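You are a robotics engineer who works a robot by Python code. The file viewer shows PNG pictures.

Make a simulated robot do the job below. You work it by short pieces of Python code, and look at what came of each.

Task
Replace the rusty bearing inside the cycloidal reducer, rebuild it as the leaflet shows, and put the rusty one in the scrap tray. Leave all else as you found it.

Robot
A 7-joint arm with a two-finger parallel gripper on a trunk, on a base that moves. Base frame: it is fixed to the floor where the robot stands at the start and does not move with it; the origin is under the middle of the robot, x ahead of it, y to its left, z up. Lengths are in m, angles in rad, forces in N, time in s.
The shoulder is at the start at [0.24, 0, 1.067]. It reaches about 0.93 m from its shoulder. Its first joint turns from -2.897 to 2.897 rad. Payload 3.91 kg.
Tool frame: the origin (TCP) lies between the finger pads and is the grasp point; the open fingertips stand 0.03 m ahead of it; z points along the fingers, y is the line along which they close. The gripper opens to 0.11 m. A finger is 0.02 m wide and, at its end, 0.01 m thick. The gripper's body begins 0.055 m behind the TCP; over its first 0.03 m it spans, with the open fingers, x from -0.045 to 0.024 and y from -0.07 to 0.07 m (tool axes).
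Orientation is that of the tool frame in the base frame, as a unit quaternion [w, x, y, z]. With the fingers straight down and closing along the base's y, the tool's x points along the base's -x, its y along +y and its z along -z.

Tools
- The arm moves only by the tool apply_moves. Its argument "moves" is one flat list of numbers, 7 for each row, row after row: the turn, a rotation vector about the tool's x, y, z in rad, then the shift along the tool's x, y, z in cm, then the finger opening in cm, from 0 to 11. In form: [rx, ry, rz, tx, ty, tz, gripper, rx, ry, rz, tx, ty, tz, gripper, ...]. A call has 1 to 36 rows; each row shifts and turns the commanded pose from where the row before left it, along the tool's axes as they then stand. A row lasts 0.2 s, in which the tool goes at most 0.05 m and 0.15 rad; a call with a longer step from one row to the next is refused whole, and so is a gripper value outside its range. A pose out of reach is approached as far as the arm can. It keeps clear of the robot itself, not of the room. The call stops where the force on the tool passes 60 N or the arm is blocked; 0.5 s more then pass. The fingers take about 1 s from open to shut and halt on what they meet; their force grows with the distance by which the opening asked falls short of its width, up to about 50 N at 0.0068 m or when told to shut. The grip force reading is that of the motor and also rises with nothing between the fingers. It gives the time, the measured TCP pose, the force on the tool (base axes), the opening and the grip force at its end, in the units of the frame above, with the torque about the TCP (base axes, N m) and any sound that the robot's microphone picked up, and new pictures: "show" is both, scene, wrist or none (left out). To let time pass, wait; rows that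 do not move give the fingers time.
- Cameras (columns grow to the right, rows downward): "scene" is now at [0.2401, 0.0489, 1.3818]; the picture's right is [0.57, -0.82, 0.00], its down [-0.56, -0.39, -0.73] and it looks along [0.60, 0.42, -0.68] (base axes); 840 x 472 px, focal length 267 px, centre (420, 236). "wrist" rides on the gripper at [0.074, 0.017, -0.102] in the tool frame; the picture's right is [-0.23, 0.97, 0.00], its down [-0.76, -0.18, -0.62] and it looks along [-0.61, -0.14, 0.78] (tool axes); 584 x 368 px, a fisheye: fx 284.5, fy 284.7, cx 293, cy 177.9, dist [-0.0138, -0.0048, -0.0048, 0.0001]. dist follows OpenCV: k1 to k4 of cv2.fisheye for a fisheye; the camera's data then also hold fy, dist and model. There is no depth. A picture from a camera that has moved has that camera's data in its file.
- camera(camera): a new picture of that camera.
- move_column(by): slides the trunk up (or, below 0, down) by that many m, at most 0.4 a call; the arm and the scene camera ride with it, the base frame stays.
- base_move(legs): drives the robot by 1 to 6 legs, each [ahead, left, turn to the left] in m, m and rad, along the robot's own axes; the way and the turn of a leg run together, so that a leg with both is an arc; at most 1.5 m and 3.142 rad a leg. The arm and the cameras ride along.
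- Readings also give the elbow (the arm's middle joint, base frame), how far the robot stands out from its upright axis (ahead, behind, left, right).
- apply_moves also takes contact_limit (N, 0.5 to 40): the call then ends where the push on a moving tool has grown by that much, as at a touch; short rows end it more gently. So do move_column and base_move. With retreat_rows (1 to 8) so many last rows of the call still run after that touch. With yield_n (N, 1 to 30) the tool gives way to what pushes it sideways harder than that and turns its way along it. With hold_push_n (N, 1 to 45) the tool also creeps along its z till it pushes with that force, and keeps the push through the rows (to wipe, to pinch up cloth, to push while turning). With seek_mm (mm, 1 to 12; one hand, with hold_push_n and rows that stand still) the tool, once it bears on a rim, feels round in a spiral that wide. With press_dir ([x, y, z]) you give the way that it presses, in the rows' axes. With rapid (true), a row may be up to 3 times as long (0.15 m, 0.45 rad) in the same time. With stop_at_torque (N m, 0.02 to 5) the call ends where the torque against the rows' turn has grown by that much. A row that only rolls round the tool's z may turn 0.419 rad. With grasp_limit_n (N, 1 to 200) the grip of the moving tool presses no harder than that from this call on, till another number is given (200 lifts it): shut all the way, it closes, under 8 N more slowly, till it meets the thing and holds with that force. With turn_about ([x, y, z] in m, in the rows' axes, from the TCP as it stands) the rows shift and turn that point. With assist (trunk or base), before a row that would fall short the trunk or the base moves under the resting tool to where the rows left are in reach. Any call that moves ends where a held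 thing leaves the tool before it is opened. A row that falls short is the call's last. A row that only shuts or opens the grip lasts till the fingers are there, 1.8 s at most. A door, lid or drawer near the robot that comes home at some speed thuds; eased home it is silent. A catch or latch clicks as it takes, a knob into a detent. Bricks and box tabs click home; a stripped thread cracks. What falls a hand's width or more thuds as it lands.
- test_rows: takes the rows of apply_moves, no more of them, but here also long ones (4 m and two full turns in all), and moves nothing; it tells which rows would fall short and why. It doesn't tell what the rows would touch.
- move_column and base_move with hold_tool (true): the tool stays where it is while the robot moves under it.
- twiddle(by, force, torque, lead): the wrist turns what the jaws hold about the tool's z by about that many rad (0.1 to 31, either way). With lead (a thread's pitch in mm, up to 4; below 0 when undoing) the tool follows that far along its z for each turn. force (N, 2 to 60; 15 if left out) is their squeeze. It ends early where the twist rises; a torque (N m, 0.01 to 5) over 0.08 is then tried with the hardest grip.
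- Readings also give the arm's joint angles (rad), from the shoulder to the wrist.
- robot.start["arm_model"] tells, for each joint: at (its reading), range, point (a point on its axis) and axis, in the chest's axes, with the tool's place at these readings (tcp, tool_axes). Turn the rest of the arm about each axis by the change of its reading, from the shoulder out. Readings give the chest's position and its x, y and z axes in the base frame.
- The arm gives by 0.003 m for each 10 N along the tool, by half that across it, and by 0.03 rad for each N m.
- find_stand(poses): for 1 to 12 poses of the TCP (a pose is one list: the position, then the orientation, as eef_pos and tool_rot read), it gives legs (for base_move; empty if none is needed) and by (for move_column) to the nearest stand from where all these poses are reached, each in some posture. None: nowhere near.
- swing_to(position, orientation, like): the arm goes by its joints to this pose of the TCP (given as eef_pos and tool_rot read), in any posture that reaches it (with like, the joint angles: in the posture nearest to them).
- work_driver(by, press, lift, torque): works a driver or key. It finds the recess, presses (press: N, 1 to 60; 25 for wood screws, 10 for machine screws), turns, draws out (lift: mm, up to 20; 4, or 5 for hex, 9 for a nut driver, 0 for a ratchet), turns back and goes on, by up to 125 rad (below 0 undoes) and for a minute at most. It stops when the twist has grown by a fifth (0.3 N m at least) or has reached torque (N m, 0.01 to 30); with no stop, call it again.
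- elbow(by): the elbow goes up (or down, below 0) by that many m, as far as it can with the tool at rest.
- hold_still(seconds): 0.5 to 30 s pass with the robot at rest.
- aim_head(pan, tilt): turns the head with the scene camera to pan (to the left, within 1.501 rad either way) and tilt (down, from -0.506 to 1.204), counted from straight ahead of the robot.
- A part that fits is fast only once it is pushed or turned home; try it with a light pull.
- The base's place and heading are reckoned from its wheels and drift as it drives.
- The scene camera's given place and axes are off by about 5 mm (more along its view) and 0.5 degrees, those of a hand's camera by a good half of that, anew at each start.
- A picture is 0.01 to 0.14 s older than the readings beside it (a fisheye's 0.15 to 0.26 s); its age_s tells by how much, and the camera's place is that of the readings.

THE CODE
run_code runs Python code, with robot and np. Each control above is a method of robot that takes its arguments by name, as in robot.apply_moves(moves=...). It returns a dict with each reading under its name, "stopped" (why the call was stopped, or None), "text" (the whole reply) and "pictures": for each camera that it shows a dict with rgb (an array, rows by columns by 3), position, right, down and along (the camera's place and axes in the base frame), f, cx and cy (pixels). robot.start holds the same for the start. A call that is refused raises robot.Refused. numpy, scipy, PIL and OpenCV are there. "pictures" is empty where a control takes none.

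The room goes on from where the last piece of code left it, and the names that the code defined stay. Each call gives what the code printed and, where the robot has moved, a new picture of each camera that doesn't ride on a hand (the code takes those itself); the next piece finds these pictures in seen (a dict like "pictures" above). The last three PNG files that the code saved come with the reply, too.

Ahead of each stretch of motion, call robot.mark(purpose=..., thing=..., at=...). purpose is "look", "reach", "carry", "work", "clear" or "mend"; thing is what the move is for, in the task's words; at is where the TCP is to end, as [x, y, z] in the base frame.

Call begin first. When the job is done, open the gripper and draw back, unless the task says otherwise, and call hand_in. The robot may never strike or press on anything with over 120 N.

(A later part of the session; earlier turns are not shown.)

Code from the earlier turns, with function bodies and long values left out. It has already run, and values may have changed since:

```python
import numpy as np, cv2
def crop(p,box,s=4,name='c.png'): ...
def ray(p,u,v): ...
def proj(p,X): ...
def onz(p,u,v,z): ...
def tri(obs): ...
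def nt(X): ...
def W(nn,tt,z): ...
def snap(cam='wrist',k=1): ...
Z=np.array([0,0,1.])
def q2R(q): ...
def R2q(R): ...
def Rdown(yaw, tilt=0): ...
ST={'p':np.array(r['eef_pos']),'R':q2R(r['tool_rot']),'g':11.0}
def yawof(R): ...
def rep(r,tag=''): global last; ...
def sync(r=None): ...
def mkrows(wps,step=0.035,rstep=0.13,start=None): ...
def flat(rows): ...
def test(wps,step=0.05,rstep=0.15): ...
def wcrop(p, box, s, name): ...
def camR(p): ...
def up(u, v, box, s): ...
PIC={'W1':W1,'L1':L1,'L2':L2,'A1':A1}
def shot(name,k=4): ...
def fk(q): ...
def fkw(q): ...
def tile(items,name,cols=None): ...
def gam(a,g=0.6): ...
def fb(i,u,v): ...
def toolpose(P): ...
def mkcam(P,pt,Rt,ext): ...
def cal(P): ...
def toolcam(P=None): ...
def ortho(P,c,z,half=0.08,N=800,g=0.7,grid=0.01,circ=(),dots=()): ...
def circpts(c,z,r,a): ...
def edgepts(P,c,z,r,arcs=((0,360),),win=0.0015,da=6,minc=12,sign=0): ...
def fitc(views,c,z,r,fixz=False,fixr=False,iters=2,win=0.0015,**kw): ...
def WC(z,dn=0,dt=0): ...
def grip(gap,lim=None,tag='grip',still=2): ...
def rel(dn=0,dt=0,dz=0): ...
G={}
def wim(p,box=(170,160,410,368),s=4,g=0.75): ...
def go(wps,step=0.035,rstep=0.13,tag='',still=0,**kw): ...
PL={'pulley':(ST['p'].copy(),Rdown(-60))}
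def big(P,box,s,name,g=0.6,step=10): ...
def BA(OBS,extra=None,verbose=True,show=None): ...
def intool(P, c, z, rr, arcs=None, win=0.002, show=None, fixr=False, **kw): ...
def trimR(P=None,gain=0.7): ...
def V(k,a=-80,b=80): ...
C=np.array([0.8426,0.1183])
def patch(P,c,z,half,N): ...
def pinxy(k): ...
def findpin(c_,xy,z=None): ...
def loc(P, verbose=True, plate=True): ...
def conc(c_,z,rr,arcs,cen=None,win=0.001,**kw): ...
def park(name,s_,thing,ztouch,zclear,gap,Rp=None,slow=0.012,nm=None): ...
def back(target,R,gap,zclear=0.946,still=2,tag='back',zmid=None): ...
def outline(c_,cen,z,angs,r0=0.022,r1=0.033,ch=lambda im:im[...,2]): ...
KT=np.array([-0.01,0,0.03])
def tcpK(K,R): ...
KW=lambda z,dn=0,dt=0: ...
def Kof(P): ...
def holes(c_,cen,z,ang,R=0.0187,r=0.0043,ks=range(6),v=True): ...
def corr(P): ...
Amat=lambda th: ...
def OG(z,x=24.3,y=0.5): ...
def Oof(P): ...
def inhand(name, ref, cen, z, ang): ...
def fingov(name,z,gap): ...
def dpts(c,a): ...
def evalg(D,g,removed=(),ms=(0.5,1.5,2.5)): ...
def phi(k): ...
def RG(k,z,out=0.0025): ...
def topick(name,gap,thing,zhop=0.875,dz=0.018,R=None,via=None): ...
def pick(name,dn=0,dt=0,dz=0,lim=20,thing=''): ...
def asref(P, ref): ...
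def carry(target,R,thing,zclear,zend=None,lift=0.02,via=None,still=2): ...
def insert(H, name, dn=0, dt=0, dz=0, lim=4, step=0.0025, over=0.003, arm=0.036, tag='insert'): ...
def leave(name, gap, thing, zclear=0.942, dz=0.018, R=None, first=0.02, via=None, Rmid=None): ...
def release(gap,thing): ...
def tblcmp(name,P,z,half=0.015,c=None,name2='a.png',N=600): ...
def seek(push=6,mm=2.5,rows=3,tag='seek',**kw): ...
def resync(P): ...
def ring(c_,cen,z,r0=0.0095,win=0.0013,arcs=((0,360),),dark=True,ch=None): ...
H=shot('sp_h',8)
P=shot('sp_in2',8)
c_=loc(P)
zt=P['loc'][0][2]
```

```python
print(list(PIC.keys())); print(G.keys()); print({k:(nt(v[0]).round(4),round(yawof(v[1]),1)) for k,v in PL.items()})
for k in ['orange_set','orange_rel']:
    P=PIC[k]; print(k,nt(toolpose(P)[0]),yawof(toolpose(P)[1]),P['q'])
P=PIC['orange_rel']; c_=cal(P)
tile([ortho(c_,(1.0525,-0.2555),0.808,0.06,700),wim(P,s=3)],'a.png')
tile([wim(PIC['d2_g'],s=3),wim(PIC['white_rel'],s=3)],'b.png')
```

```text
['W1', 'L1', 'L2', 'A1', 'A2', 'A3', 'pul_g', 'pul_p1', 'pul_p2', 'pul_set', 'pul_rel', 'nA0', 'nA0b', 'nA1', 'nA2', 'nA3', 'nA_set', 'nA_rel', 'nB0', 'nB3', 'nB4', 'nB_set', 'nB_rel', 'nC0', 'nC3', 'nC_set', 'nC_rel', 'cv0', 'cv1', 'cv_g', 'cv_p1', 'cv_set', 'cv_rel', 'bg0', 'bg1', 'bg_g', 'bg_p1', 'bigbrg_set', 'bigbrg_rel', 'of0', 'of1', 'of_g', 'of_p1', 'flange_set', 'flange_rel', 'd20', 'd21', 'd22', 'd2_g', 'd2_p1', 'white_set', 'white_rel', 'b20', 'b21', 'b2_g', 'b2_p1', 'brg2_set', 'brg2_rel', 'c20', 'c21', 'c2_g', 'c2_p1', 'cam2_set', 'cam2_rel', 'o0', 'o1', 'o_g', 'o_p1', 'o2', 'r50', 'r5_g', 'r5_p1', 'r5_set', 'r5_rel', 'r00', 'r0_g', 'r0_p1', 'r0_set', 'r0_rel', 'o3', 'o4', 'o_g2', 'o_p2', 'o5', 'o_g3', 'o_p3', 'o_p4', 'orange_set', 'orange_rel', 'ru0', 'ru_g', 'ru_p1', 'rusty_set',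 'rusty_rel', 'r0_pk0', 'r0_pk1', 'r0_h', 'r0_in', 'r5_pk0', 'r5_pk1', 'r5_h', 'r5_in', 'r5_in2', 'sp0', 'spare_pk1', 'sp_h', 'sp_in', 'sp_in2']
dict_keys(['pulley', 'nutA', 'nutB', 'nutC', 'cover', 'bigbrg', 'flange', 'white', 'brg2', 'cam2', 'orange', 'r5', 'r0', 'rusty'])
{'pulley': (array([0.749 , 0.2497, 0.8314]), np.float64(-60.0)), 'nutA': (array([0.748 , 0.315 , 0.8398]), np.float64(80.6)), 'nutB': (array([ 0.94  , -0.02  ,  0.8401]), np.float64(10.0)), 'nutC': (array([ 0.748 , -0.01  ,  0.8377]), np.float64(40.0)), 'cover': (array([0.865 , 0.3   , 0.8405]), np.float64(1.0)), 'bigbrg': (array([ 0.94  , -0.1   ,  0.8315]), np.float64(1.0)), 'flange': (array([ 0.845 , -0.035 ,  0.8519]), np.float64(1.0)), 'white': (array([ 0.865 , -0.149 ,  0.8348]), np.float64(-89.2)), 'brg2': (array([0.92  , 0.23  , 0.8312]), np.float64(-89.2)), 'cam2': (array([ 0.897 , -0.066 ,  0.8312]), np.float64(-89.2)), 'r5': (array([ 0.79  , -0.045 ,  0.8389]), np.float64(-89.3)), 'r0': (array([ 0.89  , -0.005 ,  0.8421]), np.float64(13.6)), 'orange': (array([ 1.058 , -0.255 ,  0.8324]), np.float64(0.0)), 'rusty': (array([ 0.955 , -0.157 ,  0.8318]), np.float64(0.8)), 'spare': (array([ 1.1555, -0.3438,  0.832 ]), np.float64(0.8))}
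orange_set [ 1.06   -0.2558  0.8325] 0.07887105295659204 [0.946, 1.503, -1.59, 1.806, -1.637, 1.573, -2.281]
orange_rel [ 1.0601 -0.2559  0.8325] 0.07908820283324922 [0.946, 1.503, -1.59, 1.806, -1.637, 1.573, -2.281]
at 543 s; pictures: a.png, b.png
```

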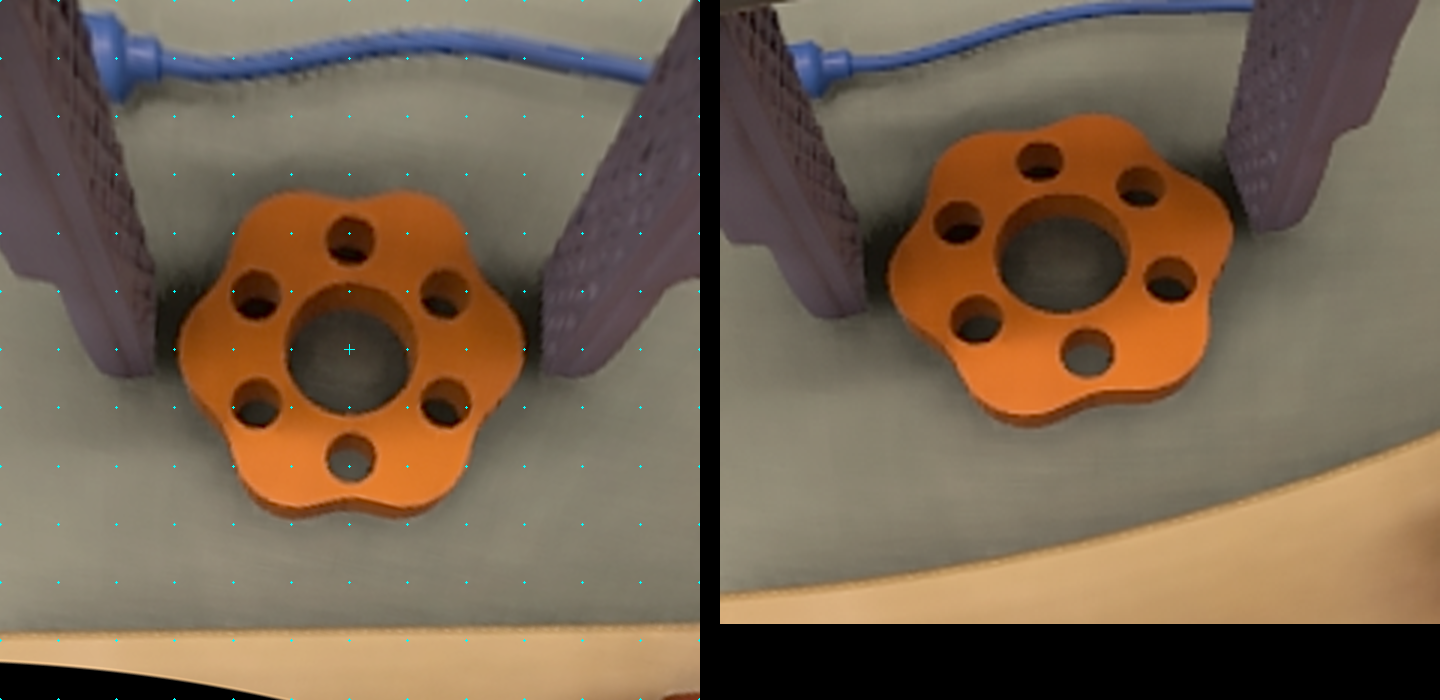

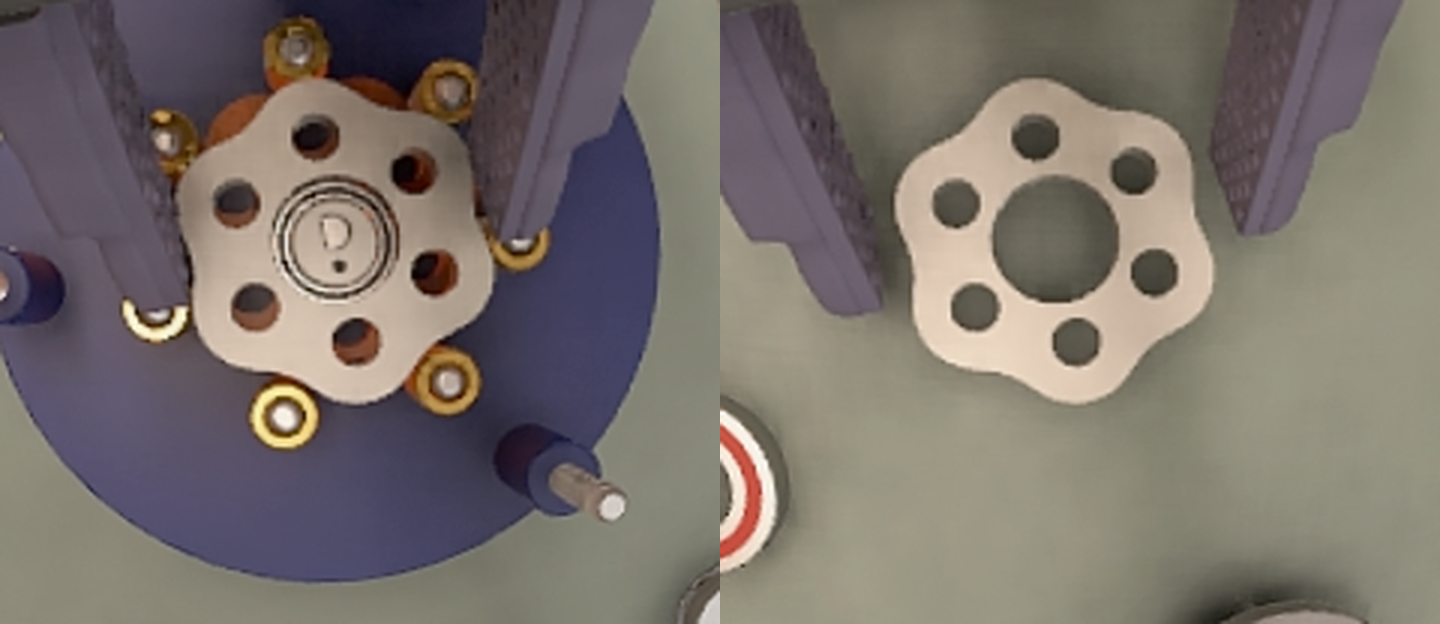

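```python
P=PIC['orange_rel']; oc,oa,_=holes(cal(P),(1.0525,-0.2555),0.808,0)
RO=Rdown(oa,-25); RO2=Rdown(90.85,-25)
Kp=W(oc[0]+0.0007,oc[1],0.8035); pO=tcpK(Kp,RO); print(nt(pO))
p0=nt(ST['p'])
wpsA=[(W(*p0[:2],p0[2]+0.02),None,None,0.011),(W(*p0[:2],0.938),None,None,0.03),(W(p0[0]+0.01,p0[1]-0.03,0.946),None,6.8),(W(0.955,-0.19,0.935),Rdown(oa,-14),None,0.045),(W(nt(pO)[0]-0.012,nt(pO)[1]+0.004,0.89),RO),(pO+Z*0.035,None),(pO+Z*0.014,None,None,0.02)]
test(wpsA)
pT=tcpK(WC(0.8635,0.0001,-0.0018),RO2); print(nt(pT))
wpsB=[(pO,None),(pO+Z*0.06,None),(W(0.96,-0.19,0.945),Rdown(15,-25)),(W(0.86,0.07,0.955),RO2),(pT+Z*0.04,None),(pT,None)]
try: test([(pO+Z*0.1,RO,None,0.15)]+wpsB,step=0.15,rstep=0.45)
except Exception as e: print(e)
```

```text
holes 6 centre [ 1.0527 -0.2557] -C mm [ 210.05 -373.96] ang 0.23 R 0.0187 r 0.0043 rms 0.06
[ 1.057  -0.2556  0.8349]
18 every row is in reach
[0.8426 0.1201 0.8949]
11 every row is in reach
at 543 s; pictures: scene
```

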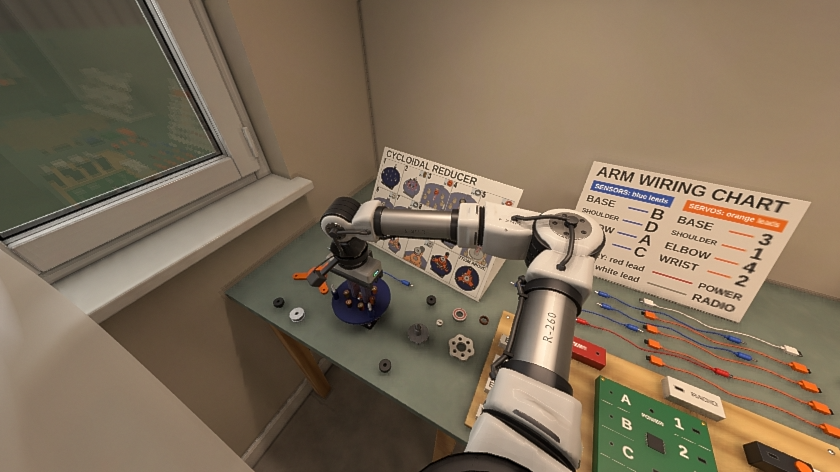

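```python
release(2.6,'spare bearing'); P=shot('sp_rel',6); c_=loc(P); ring(c_,C+[0.0001,-0.0025],0.8615); wim(P).save('a.png')
robot.mark(purpose='reach',thing='orange disc',at=pO.tolist())
r=go(wpsA,tag='to orange',rstep=0.145,still=2)
P=shot('orange_pk0',6); c_=cal(P); oc2,oa2,_=holes(c_,oc,0.808,oa)
pt,Rt=toolpose(P); k=nt(pt+Rt@KT); print('corner',k,'corner - disc mm',((k[:2]-oc2)*1e3).round(2),'yaw',yawof(Rt),'level',Rt[2,1]*59)
wim(P).save('b.png')
```

```text
open t=544.7 ntz [0.8414 0.1169 0.8837] yaw 0.9 z-axis [0.0006 0.004 ] F [ 0.   0.4 -0.1] M [ 0.05 -0.01  0.  ] gap 0.0258 grip 0.0 | stop: None
    q [0.105, 1.698, -1.606, 2.0, -1.473, 1.482, -1.269] elbow [ 0.9205 -0.2373  1.1173] chest z 1.0718
    >> mean force: [-0.39, 0.93, 0.16]
    >> joints allow a turn about the tool's z of: [4.363, -1.745]
loc: pins 4 edge 26 shift mm [ 0.33 -1.12  0.04] rot [ 1.1 -0.3  2.8] tool-C mm [-0.55 -2.94] z 0.8843 yaw 1.04 tilt [1.8 5.4] cost 6.2
ring [0.8426 0.1155 0.0095] -C mm [-0.   -2.76] n 60 med 0.10
to orange t=549.0 ntz [ 1.0558 -0.255   0.8481] yaw 0.3 z-axis [-0.4246 -0.0003] F [ 0.2  0.4 -0.4] M [-0.    0.03  0.  ] gap 0.0683 grip 0.1 | stop: None
    q [0.752, 1.639, -1.754, 1.461, -1.204, 1.735, -2.454] elbow [ 0.8487 -0.457   1.0954] chest z 1.0751
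    >> mean force: [-0.46, 0.46, -0.19]
    >> joints allow a turn about the tool's z of: [5.76, -0.524]
    cmd [ 1.057  -0.2556  0.8489] err mm [-1.2  0.7 -0.8] rot err [-0.0014  0.0022 -0.0022]
holes 6 centre [ 1.0522 -0.2553] -C mm [ 209.61 -373.64] ang 0.39 R 0.0187 r 0.0044 rms 0.02
corner [ 1.0524 -0.2549  0.8168] corner - disc mm [0.16 0.4 ] yaw 0.26255027770125794 level 0.1524091893703077
at 549 s; pictures: scene, a.png, b.png
```

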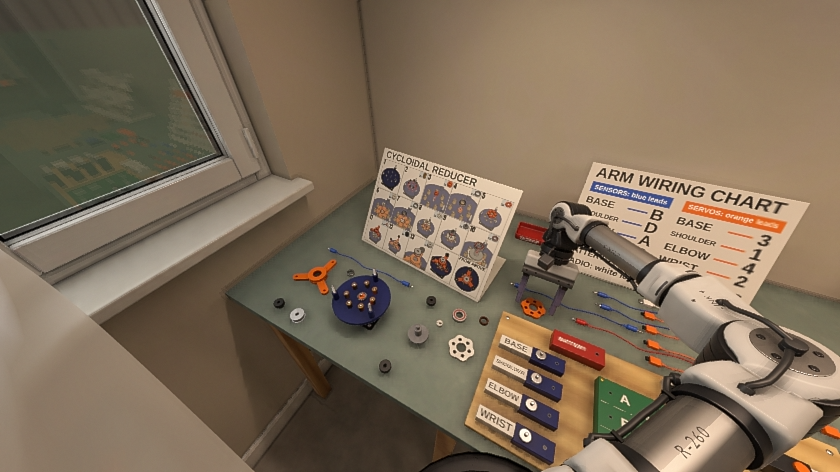

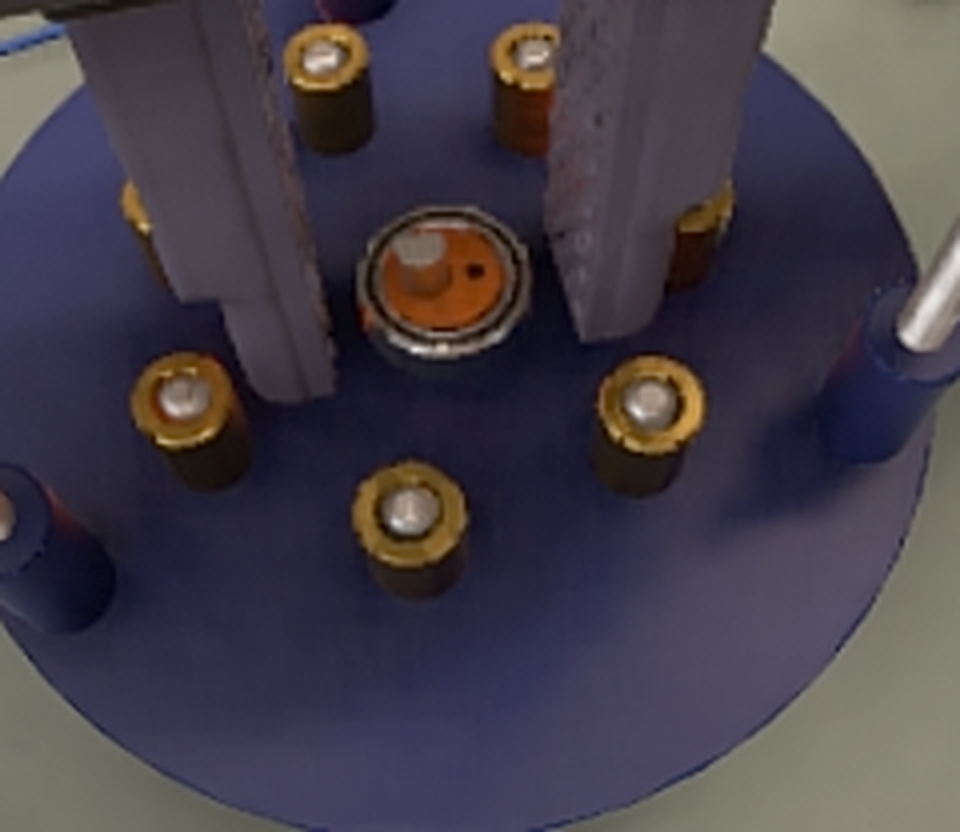

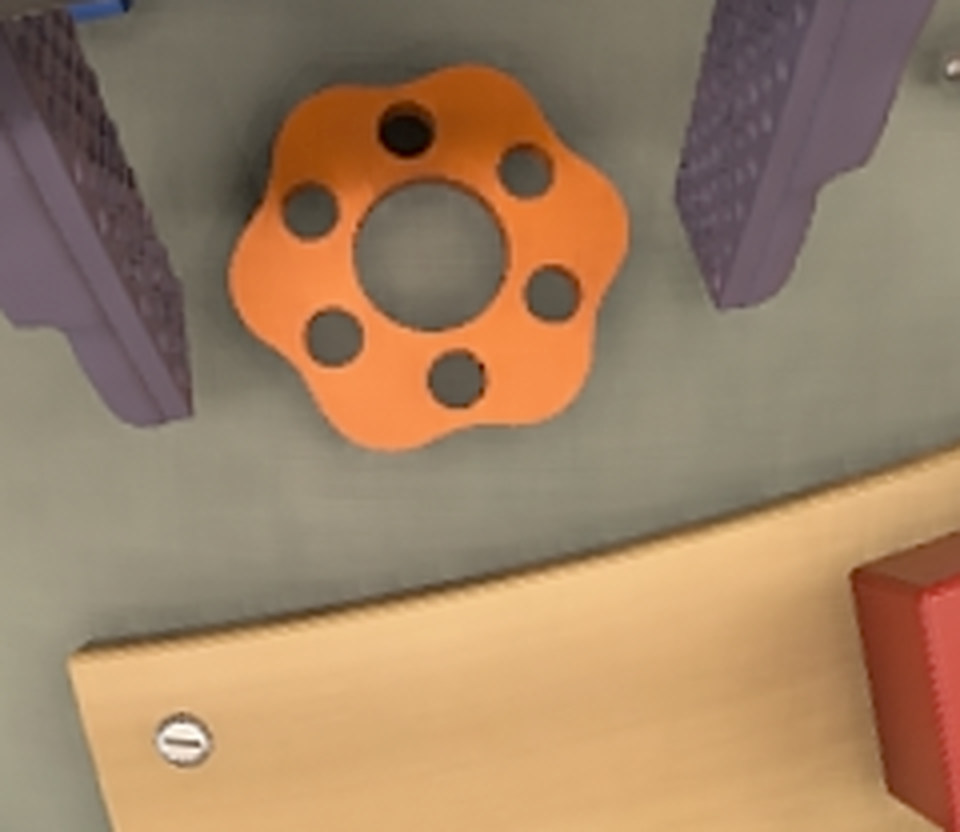

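```python
g_=last['finger_gap']
pts=[pt+Rt@np.array([x,y*g_/2,0.03]) for x in (-0.01,0.01) for y in (-1,1)]
uv=np.array([proj(c_,X)[0] for X in pts]); print(((np.array([583,367])-uv-[170,160])*4).round(0))
r=go([(rel(0.0008,-0.0004,-0.008),None,None,0.008),(rel(0.0008,-0.0004,-0.0135),None,None,0.003)],tag='down',contact_limit=3,still=2)
P=shot('orange_pk1a',6); c_=cal(P); oc2,oa2,_=holes(c_,oc,0.808,oa)
pt,Rt=toolpose(P); k=nt(pt+Rt@KT); print('corner',k,'corner - disc mm',((k[:2]-oc2)*1e3).round(2),'yaw',yawof(Rt),'level',Rt[2,1]*59)
ok=abs(k[2]-0.8035)<0.0009 and -0.0003<k[0]-oc2[0]<0.002
print(ok)
if ok:
    r=grip(0,30); P=shot('orange_pk1',6); c_=cal(P); oc2,oa2,_=holes(c_,oc,0.808,oa)
    pt,Rt=toolpose(P); k=nt(pt+Rt@KT); print('corner',k,'corner - disc mm',((k[:2]-oc2)*1e3).round(2),'yaw',yawof(Rt))
wim(P).save('b.png')
```

```text
[[664. 197.]
 [187. 287.]
 [710. 316.]
 [201. 418.]]
down t=550.4 ntz [ 1.0586 -0.2542  0.8346] yaw 0.2 z-axis [-0.4224  0.0037] F [ 0.2 -0.8  0. ] M [-0.01  0.    0.  ] gap 0.0683 grip 0.0 | stop: None
    q [0.745, 1.62, -1.768, 1.447, -1.222, 1.721, -2.463] elbow [ 0.847  -0.4541  1.0858] chest z 1.075
    >> mean force: [0.52, 0.48, 0.06]
    >> joints allow a turn about the tool's z of: [5.76, -0.524]
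    cmd [ 1.0578 -0.256   0.8354] err mm [ 0.9  1.8 -0.8] rot err [-0.0053 -0.0003 -0.0011]
holes 6 centre [ 1.0532 -0.2554] -C mm [ 210.57 -373.69] ang 0.22 R 0.0188 r 0.0044 rms 0.02
corner [ 1.0549 -0.255   0.8026] corner - disc mm [1.69 0.35] yaw 0.18961553371768194 level 0.23397085916668872
False
at 550 s; pictures: scene, b.png
```

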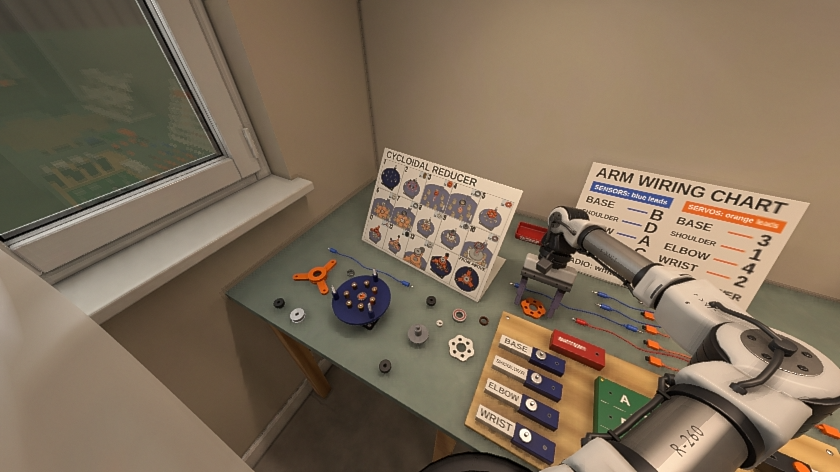

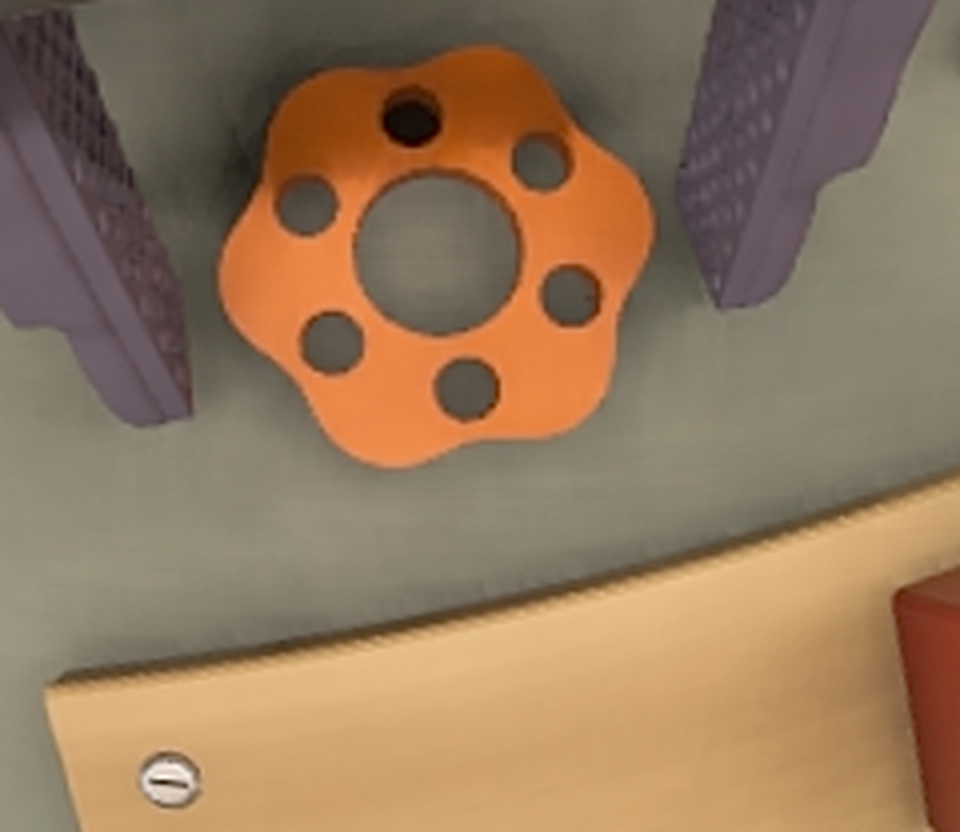

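```python
r=go([(rel(-0.0009,0,0.0011),None)],tag='trim',still=1)
P=shot('orange_pk1b',4); pt,Rt=toolpose(P); print('corner',nt(pt+Rt@KT))
r=grip(0,30); P=shot('orange_pk1',6); c_=cal(P); oc2,oa2,_=holes(c_,oc,0.808,oa)
pt,Rt=toolpose(P); k=nt(pt+Rt@KT); print('corner',k,'corner - disc mm',((k[:2]-oc2)*1e3).round(2),'yaw',yawof(Rt))
wim(P).save('b.png')
```

```text
trim t=551.1 ntz [ 1.0558 -0.2544  0.8355] yaw 0.2 z-axis [-0.4224  0.0037] F [-0.4  0.8 -0.6] M [0.01 0.02 0.01] gap 0.0683 grip 0.0 | stop: None
    q [0.747, 1.621, -1.766, 1.456, -1.22, 1.721, -2.457] elbow [ 0.8501 -0.4543  1.088 ] chest z 1.075
    >> joints allow a turn about the tool's z of: [5.76, -0.524]
    cmd [ 1.0569 -0.256   0.8365] err mm [-1.   1.7 -1. ] rot err [-0.0053 -0.0003 -0.0011]
corner [ 1.0532 -0.2546  0.8037]
grip t=552.5 ntz [ 1.0558 -0.2543  0.8356] yaw 0.2 z-axis [-0.4224  0.0037] F [-0.3 -0.1  0.7] M [ 0.02 -0.02  0.02] gap 0.0572 grip 29.7 | stop: None
    q [0.747, 1.621, -1.766, 1.456, -1.22, 1.721, -2.457] elbow [ 0.8501 -0.4543  1.088 ] chest z 1.075
    >> mean force: [0.19, -0.15, -0.05]
    >> joints allow a turn about the tool's z of: [5.76, -0.524]
holes 6 centre [ 1.0529 -0.2543] -C mm [ 210.31 -372.6 ] ang 0.30 R 0.0188 r 0.0044 rms 0.02
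corner [ 1.0531 -0.2545  0.8038] corner - disc mm [ 0.18 -0.24] yaw 0.20513161179540387
at 553 s; pictures: scene, b.png
```

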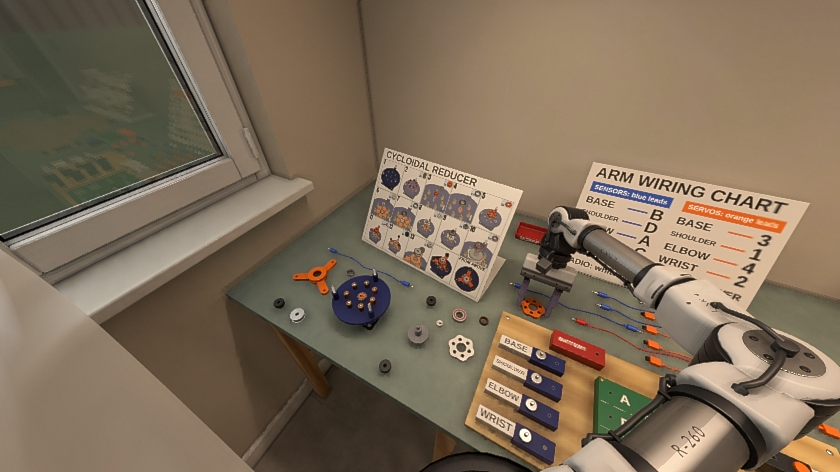

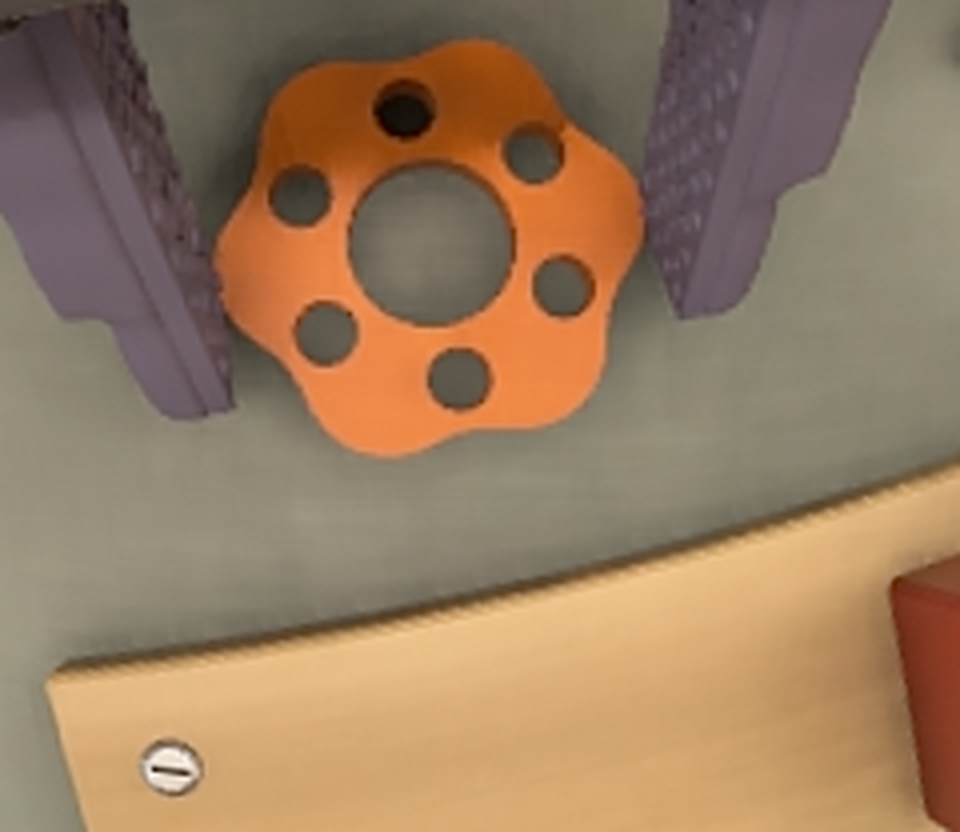

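```python
pT=tcpK(WC(0.8635,0.0001,-0.0022),RO2)
robot.mark(purpose='carry',thing='orange disc',at=pT.tolist())
r=go([(rel(0,0,0.006),None,None,0.003),(rel(0,0,0.02),None,None,0.007)],tag='lift',still=0)
P=shot('orange_pk2',6); c_=cal(P); pt,Rt=toolpose(P); k=nt(pt+Rt@KT)
o3,a3,R3=holes(c_,k[:2],k[2]+0.0042,oa); print('corner',k,'corner - disc mm',((k[:2]-o3)*1e3).round(2))
if abs(R3-0.0188)<0.0004 and np.abs(k[:2]-o3).max()<0.001 and r['finger_gap']>0.056:
    q=nt(pT)
    wps=[(rel(-0.004,0,0.04),None,None,0.02),(W(1.02,-0.235,0.93),Rdown(5,-25)),(W(0.955,-0.18,0.955),Rdown(22,-25)),(W(0.87,0.03,0.962),Rdown(78,-25)),(W(q[0]+0.002,q[1]-0.015,0.958),RO2),(W(q[0],q[1],0.945),None,None,0.02),(W(q[0],q[1],q[2]+0.0135),None,None,0.013)]
    r=go(wps,tag='carry',rstep=0.12,still=2)
    H=shot('orange_h',8); c_=loc(H); k=Kof(H); holes(c_,k[:2],k[2]+0.0042,30.85)
    wim(H).save('b.png')
wim(P).save('a.png')
```

```text
lift t=553.8 ntz [ 1.0568 -0.2553  0.857 ] yaw 0.2 z-axis [-0.4224  0.0037] F [ 0.9 -0.6 -0.3] M [ 0.01 -0.03 -0.04] gap 0.0572 grip 29.2 | stop: None
    q [0.754, 1.648, -1.742, 1.463, -1.197, 1.747, -2.452] elbow [ 0.845  -0.4573  1.0955] chest z 1.075
    >> joints allow a turn about the tool's z of: [5.76, -0.524]
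    cmd [ 1.0569 -0.256   0.8565] err mm [-0.1  0.7  0.5] rot err [-0.0053 -0.0003 -0.0011]
holes 6 centre [ 1.0529 -0.2552] -C mm [ 210.3  -373.48] ang 0.39 R 0.0187 r 0.0043 rms 0.04
corner [ 1.0531 -0.2554  0.8254] corner - disc mm [ 0.22 -0.24]
carry t=559.0 ntz [0.8435 0.1214 0.9061] yaw 90.7 z-axis [ 0.0068 -0.4199] F [-0.5  0.2  0.5] M [-0.    0.02  0.  ] gap 0.0572 grip 29.3 | stop: None
    q [-0.159, 1.796, -1.707, 1.714, -1.257, 1.827, -2.88] elbow [ 0.9052 -0.144   1.1437] chest z 1.0699
    >> mean force: [0.18, 0.66, -0.74]
    >> joints allow a turn about the tool's z of: [5.934, -0.175]
    cmd [0.8426 0.1197 0.9084] err mm [ 0.9  1.6 -2.3] rot err [ 0.0005 -0.003   0.0041]
loc: pins 5 edge 17 shift mm [ 0.96 -0.04 -0.77] rot [-0.1  0.5 -0.5] tool-C mm [0.99 2.98] z 0.9058 yaw 90.63 tilt [   6.  -419.5] cost 6.3
corner - C mm [ 1.08 -0.53] z 0.8744 finger level diff mm -0.08
holes 6 centre [0.8434 0.1175] -C mm [ 0.83 -0.76] ang 30.82 R 0.0188 r 0.0043 rms 0.15
at 559 s; pictures: scene, b.png, a.png
```

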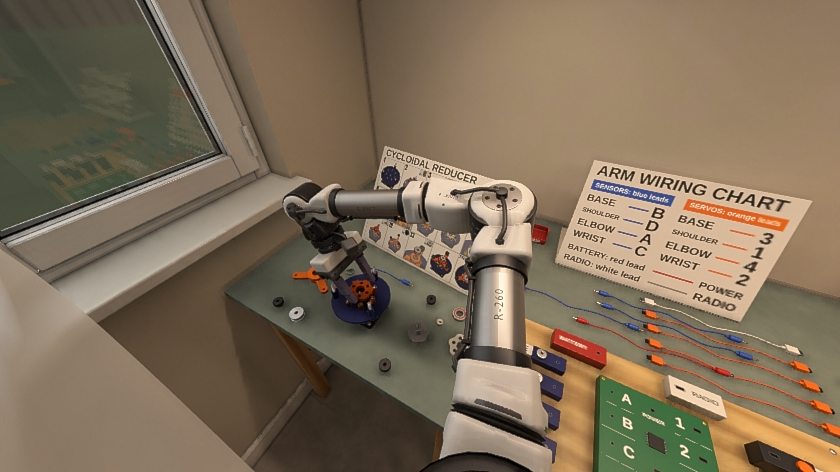

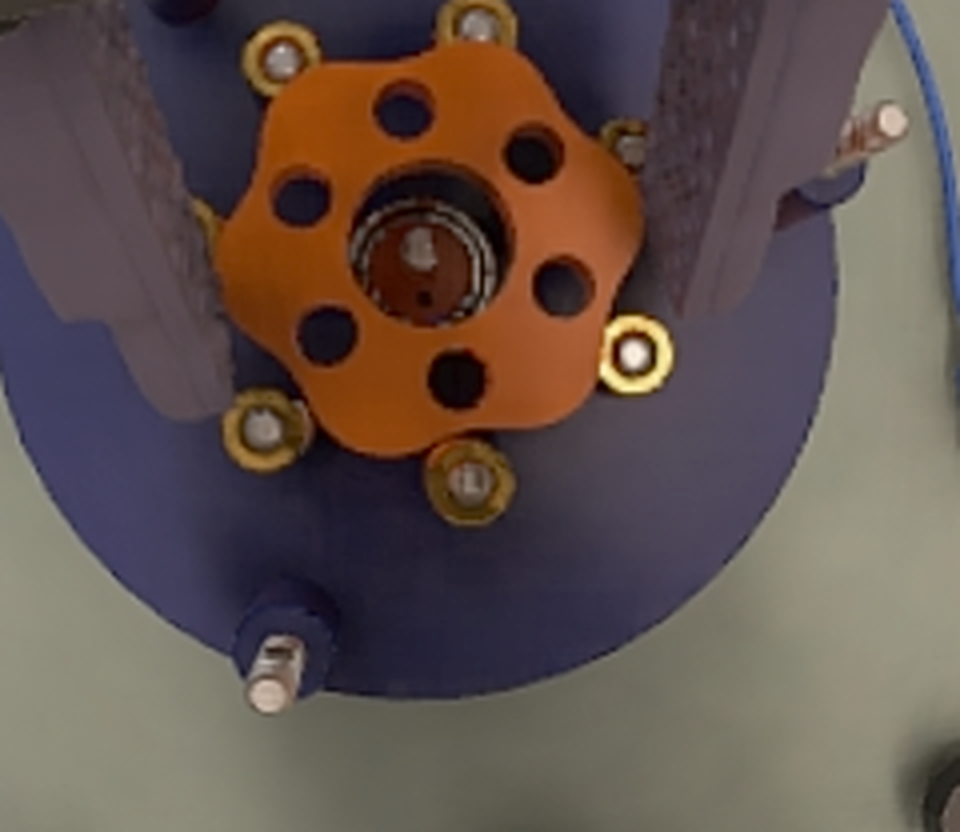

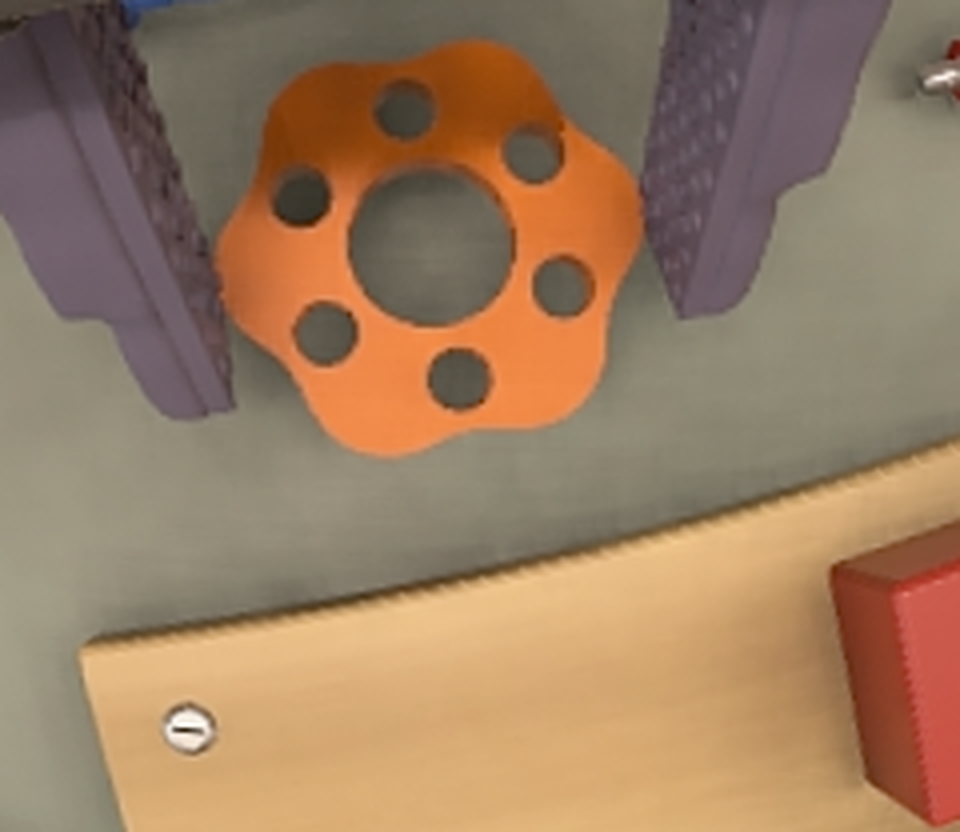

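```python
c_=loc(H); x=ring(c_,C+[0.0,-0.0027],0.8613,arcs=((-30,210),)); x2=ring(c_,C+[0.0,-0.0027],0.8613)
tile([ortho(c_,C,0.8613,0.02,600,grid=0.005,circ=[(x[0],x[1],x[2])]),ortho(c_,C,0.870,0.045,600,grid=0.005,circ=[(*pinxy(i),0.0058) for i in range(7)])],'a.png')
```

```text
loc: pins 5 edge 17 shift mm [ 0.96 -0.04 -0.77] rot [-0.1  0.5 -0.5] tool-C mm [0.99 2.98] z 0.9058 yaw 90.63 tilt [   6.  -419.5] cost 6.3
ring [0.8424 0.1157 0.0093] -C mm [-0.18 -2.61] n 37 med 0.10
ring [0.8424 0.1157 0.0093] -C mm [-0.19 -2.55] n 42 med 0.10
at 559 s; pictures: a.png
```

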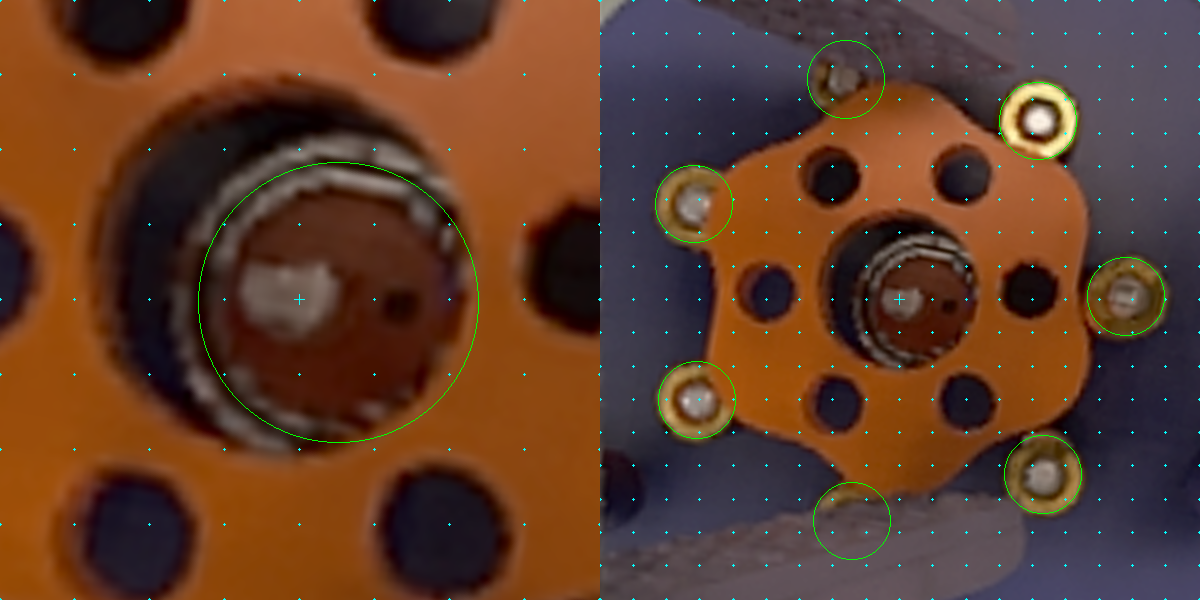

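```python
r=go([(rel(-0.001,-0.0016,0.0),None),(rel(-0.001,-0.0016,-0.007),None,None,0.0018)],tag='lower',contact_limit=2.5,still=2)
H=shot('orange_h2',8); c_=loc(H); k=Kof(H); holes(c_,k[:2],k[2]+0.0042,30.85); x=ring(c_,C+[0.0,-0.0027],0.8613,arcs=((-30,210),))
wim(H).save('a.png')
```

```text
lower t=560.6 ntz [0.8421 0.1195 0.9009] yaw 90.7 z-axis [ 0.0068 -0.4199] F [-0.4  0.2 -0.6] M [ 0.02 -0.01  0.  ] gap 0.0572 grip 29.7 | stop: None
    q [-0.155, 1.787, -1.716, 1.724, -1.265, 1.819, -2.873] elbow [ 0.9039 -0.1495  1.1415] chest z 1.0699
    >> mean force: [0.13, 0.3, -0.43]
    >> joints allow a turn about the tool's z of: [5.934, -0.175]
    cmd [0.8416 0.1181 0.9014] err mm [ 0.5  1.4 -0.5] rot err [ 0.0005 -0.003   0.0041]
loc: pins 5 edge 14 shift mm [ 0.34 -0.79 -1.18] rot [-0.2  0.3 -0.8] tool-C mm [-0.39  0.75] z 0.8995 yaw 90.57 tilt [   5.6 -419.6] cost 8.7
corner - C mm [-0.31 -2.76] z 0.8681 finger level diff mm -0.09
holes 6 centre [0.8421 0.1153] -C mm [-0.55 -2.98] ang 30.73 R 0.0187 r 0.0043 rms 0.12
ring [0.8424 0.1155 0.0095] -C mm [-0.24 -2.82] n 39 med 0.01
at 561 s; pictures: scene, a.png
```

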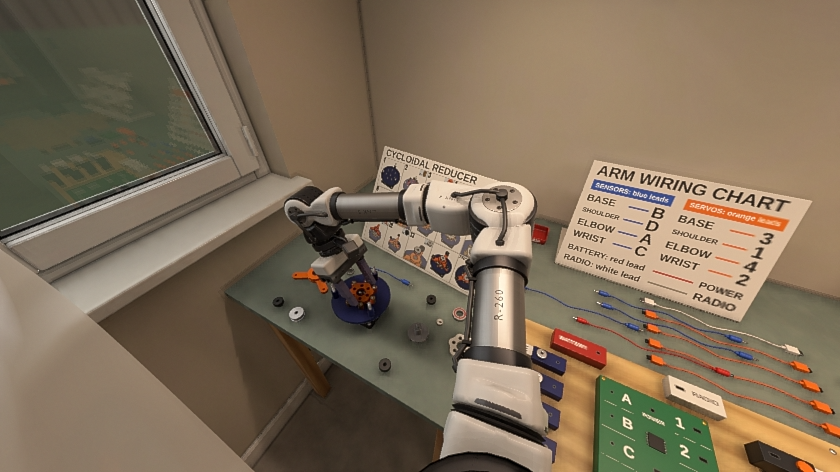

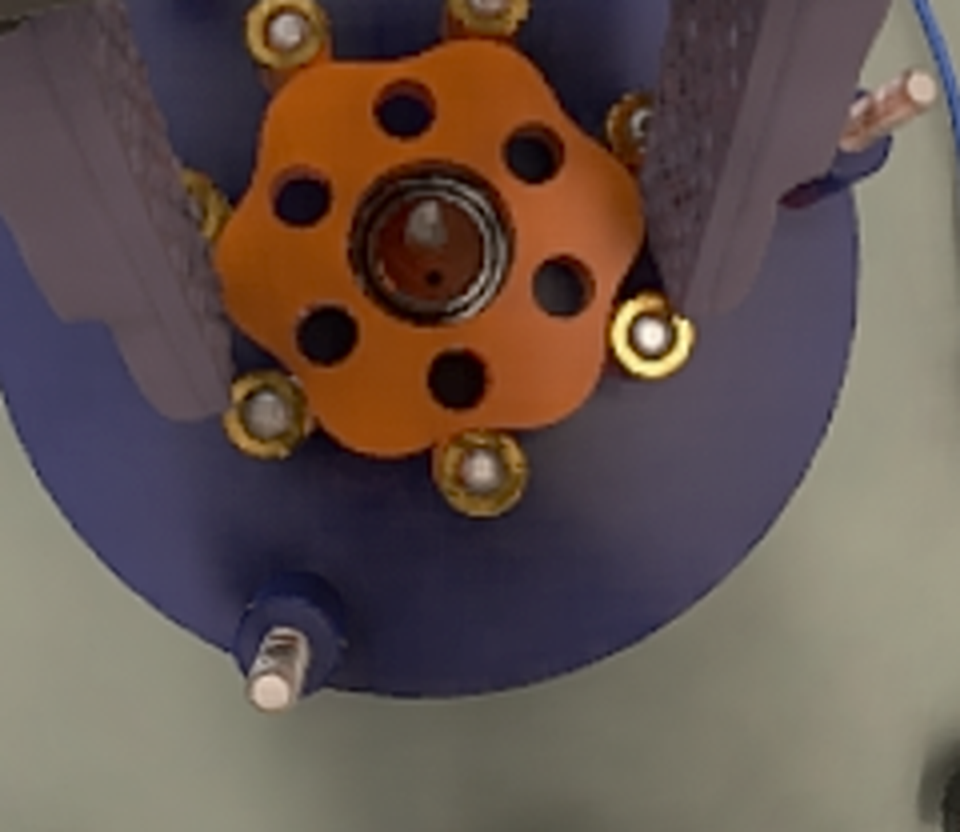

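```python
r=go([(rel(0.0002,0.0003,-0.001),None),(rel(0.0002,0.0003,-0.007),None,None,0.0012)],tag='lower',contact_limit=2.5,still=1)
H=shot('orange_in',8); c_=loc(H); k=Kof(H); holes(c_,k[:2],k[2]+0.0042,30.85); x=ring(c_,C+[0.0,-0.0027],0.8613)
wim(H).save('a.png')
```

```text
lower t=562.2 ntz [0.8423 0.1185 0.8957] yaw 90.7 z-axis [ 0.0068 -0.4199] F [ 0.2 -0.6  1.3] M [-0.02  0.02  0.01] gap 0.0572 grip 29.3 | stop: stopped in row 6: the force on the tool changed by as much as was asked; the commanded pose now lies on the row's line, as far along as the tool got
    q [-0.157, 1.78, -1.721, 1.726, -1.271, 1.813, -2.871] elbow [ 0.9053 -0.143   1.139 ] chest z 1.0699
    >> joints allow a turn about the tool's z of: [5.934, -0.175]
    >> stopped in row 6: the force on the tool changed by as much as was asked; the commanded pose now lies on the row's line, as far along as the tool got
    cmd [0.8418 0.1184 0.8957] err mm [0.5 0.1 0. ] rot err [ 0.0005 -0.003   0.0041]
loc: pins 5 edge 14 shift mm [ 0.43  0.64 -0.76] rot [-0.4  0.4 -0.8] tool-C mm [-0.33  0.93] z 0.8953 yaw 90.60 tilt [   5.3 -420. ] cost 4.6
corner - C mm [-0.27 -2.6 ] z 0.8639 finger level diff mm -0.06
holes 6 centre [0.8421 0.1155] -C mm [-0.49 -2.83] ang 30.80 R 0.0187 r 0.0043 rms 0.12
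ring [0.8425 0.1156 0.0095] -C mm [-0.13 -2.66] n 60 med 0.10
at 562 s; pictures: scene, a.png
```

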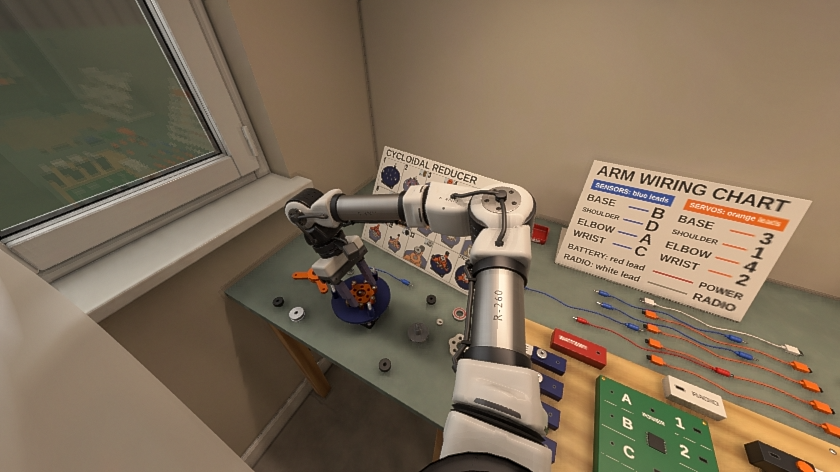

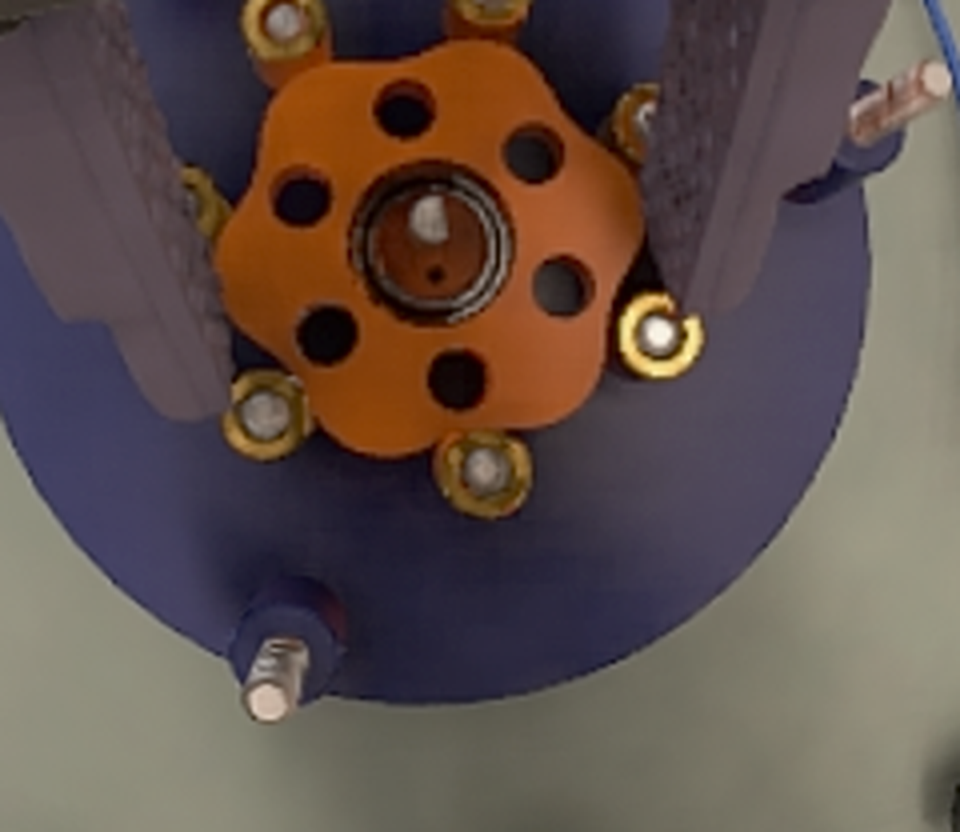

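```python
release(6.3,'orange disc'); r=rep(robot.hold_still(seconds=0.5),'hold')
P=shot('orange_done',8); c_=loc(P); holes(c_,C+[0,-0.0026],0.862,30.85); x=ring(c_,C+[0.0,-0.0027],0.8613)
wim(P).save('a.png')
c0=loc(PIC['o0']); holes(c0,C+[0,-0.002],0.862,30.85)
```

```text
open t=563.0 ntz [0.8412 0.1181 0.8947] yaw 90.7 z-axis [ 0.0068 -0.4199] F [0. 1. 0.] M [ 0.01  0.03 -0.01] gap 0.0632 grip 0.0 | stop: None
    q [-0.155, 1.78, -1.721, 1.73, -1.271, 1.813, -2.869] elbow [ 0.9053 -0.1446  1.1399] chest z 1.0699
    >> mean force: [-0.43, 0.48, 0.16]
    >> joints allow a turn about the tool's z of: [5.934, -0.175]
hold t=563.6 ntz [0.8413 0.1182 0.8948] yaw 90.7 z-axis [ 0.0068 -0.4199] F [ 0.5 -0.7  0.1] M [ 0.02  0.   -0.01] gap 0.0632 grip 0.0 | stop: None
    q [-0.155, 1.78, -1.721, 1.73, -1.271, 1.813, -2.871] elbow [ 0.9053 -0.1446  1.1399] chest z 1.0699
    >> mean force: [-0.02, -0.27, 0.11]
loc: pins 5 edge 13 shift mm [ 1.06 -0.55 -0.58] rot [-0.5  0.5 -1.2] tool-C mm [-0.76  0.24] z 0.8950 yaw 90.62 tilt [   5.7 -420.2] cost 5.9
holes 6 centre [0.8426 0.1155] -C mm [-0.02 -2.77] ang 30.66 R 0.0187 r 0.0043 rms 0.05
ring [0.8424 0.1156 0.0095] -C mm [-0.22 -2.69] n 60 med 0.10
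loc: pins 5 edge 41 shift mm [ 0.47  0.03 -0.46] rot [-0.9  0.3 -0.2] tool-C mm [ -9.44 -22.61] z 0.9082 yaw -115.11 tilt [-3.  -4.9] cost 4.3
holes 6 centre [0.8429 0.1163] -C mm [ 0.33 -2.05] ang 30.63 R 0.0187 r 0.0043 rms 0.05
at 564 s; pictures: scene, a.png
```

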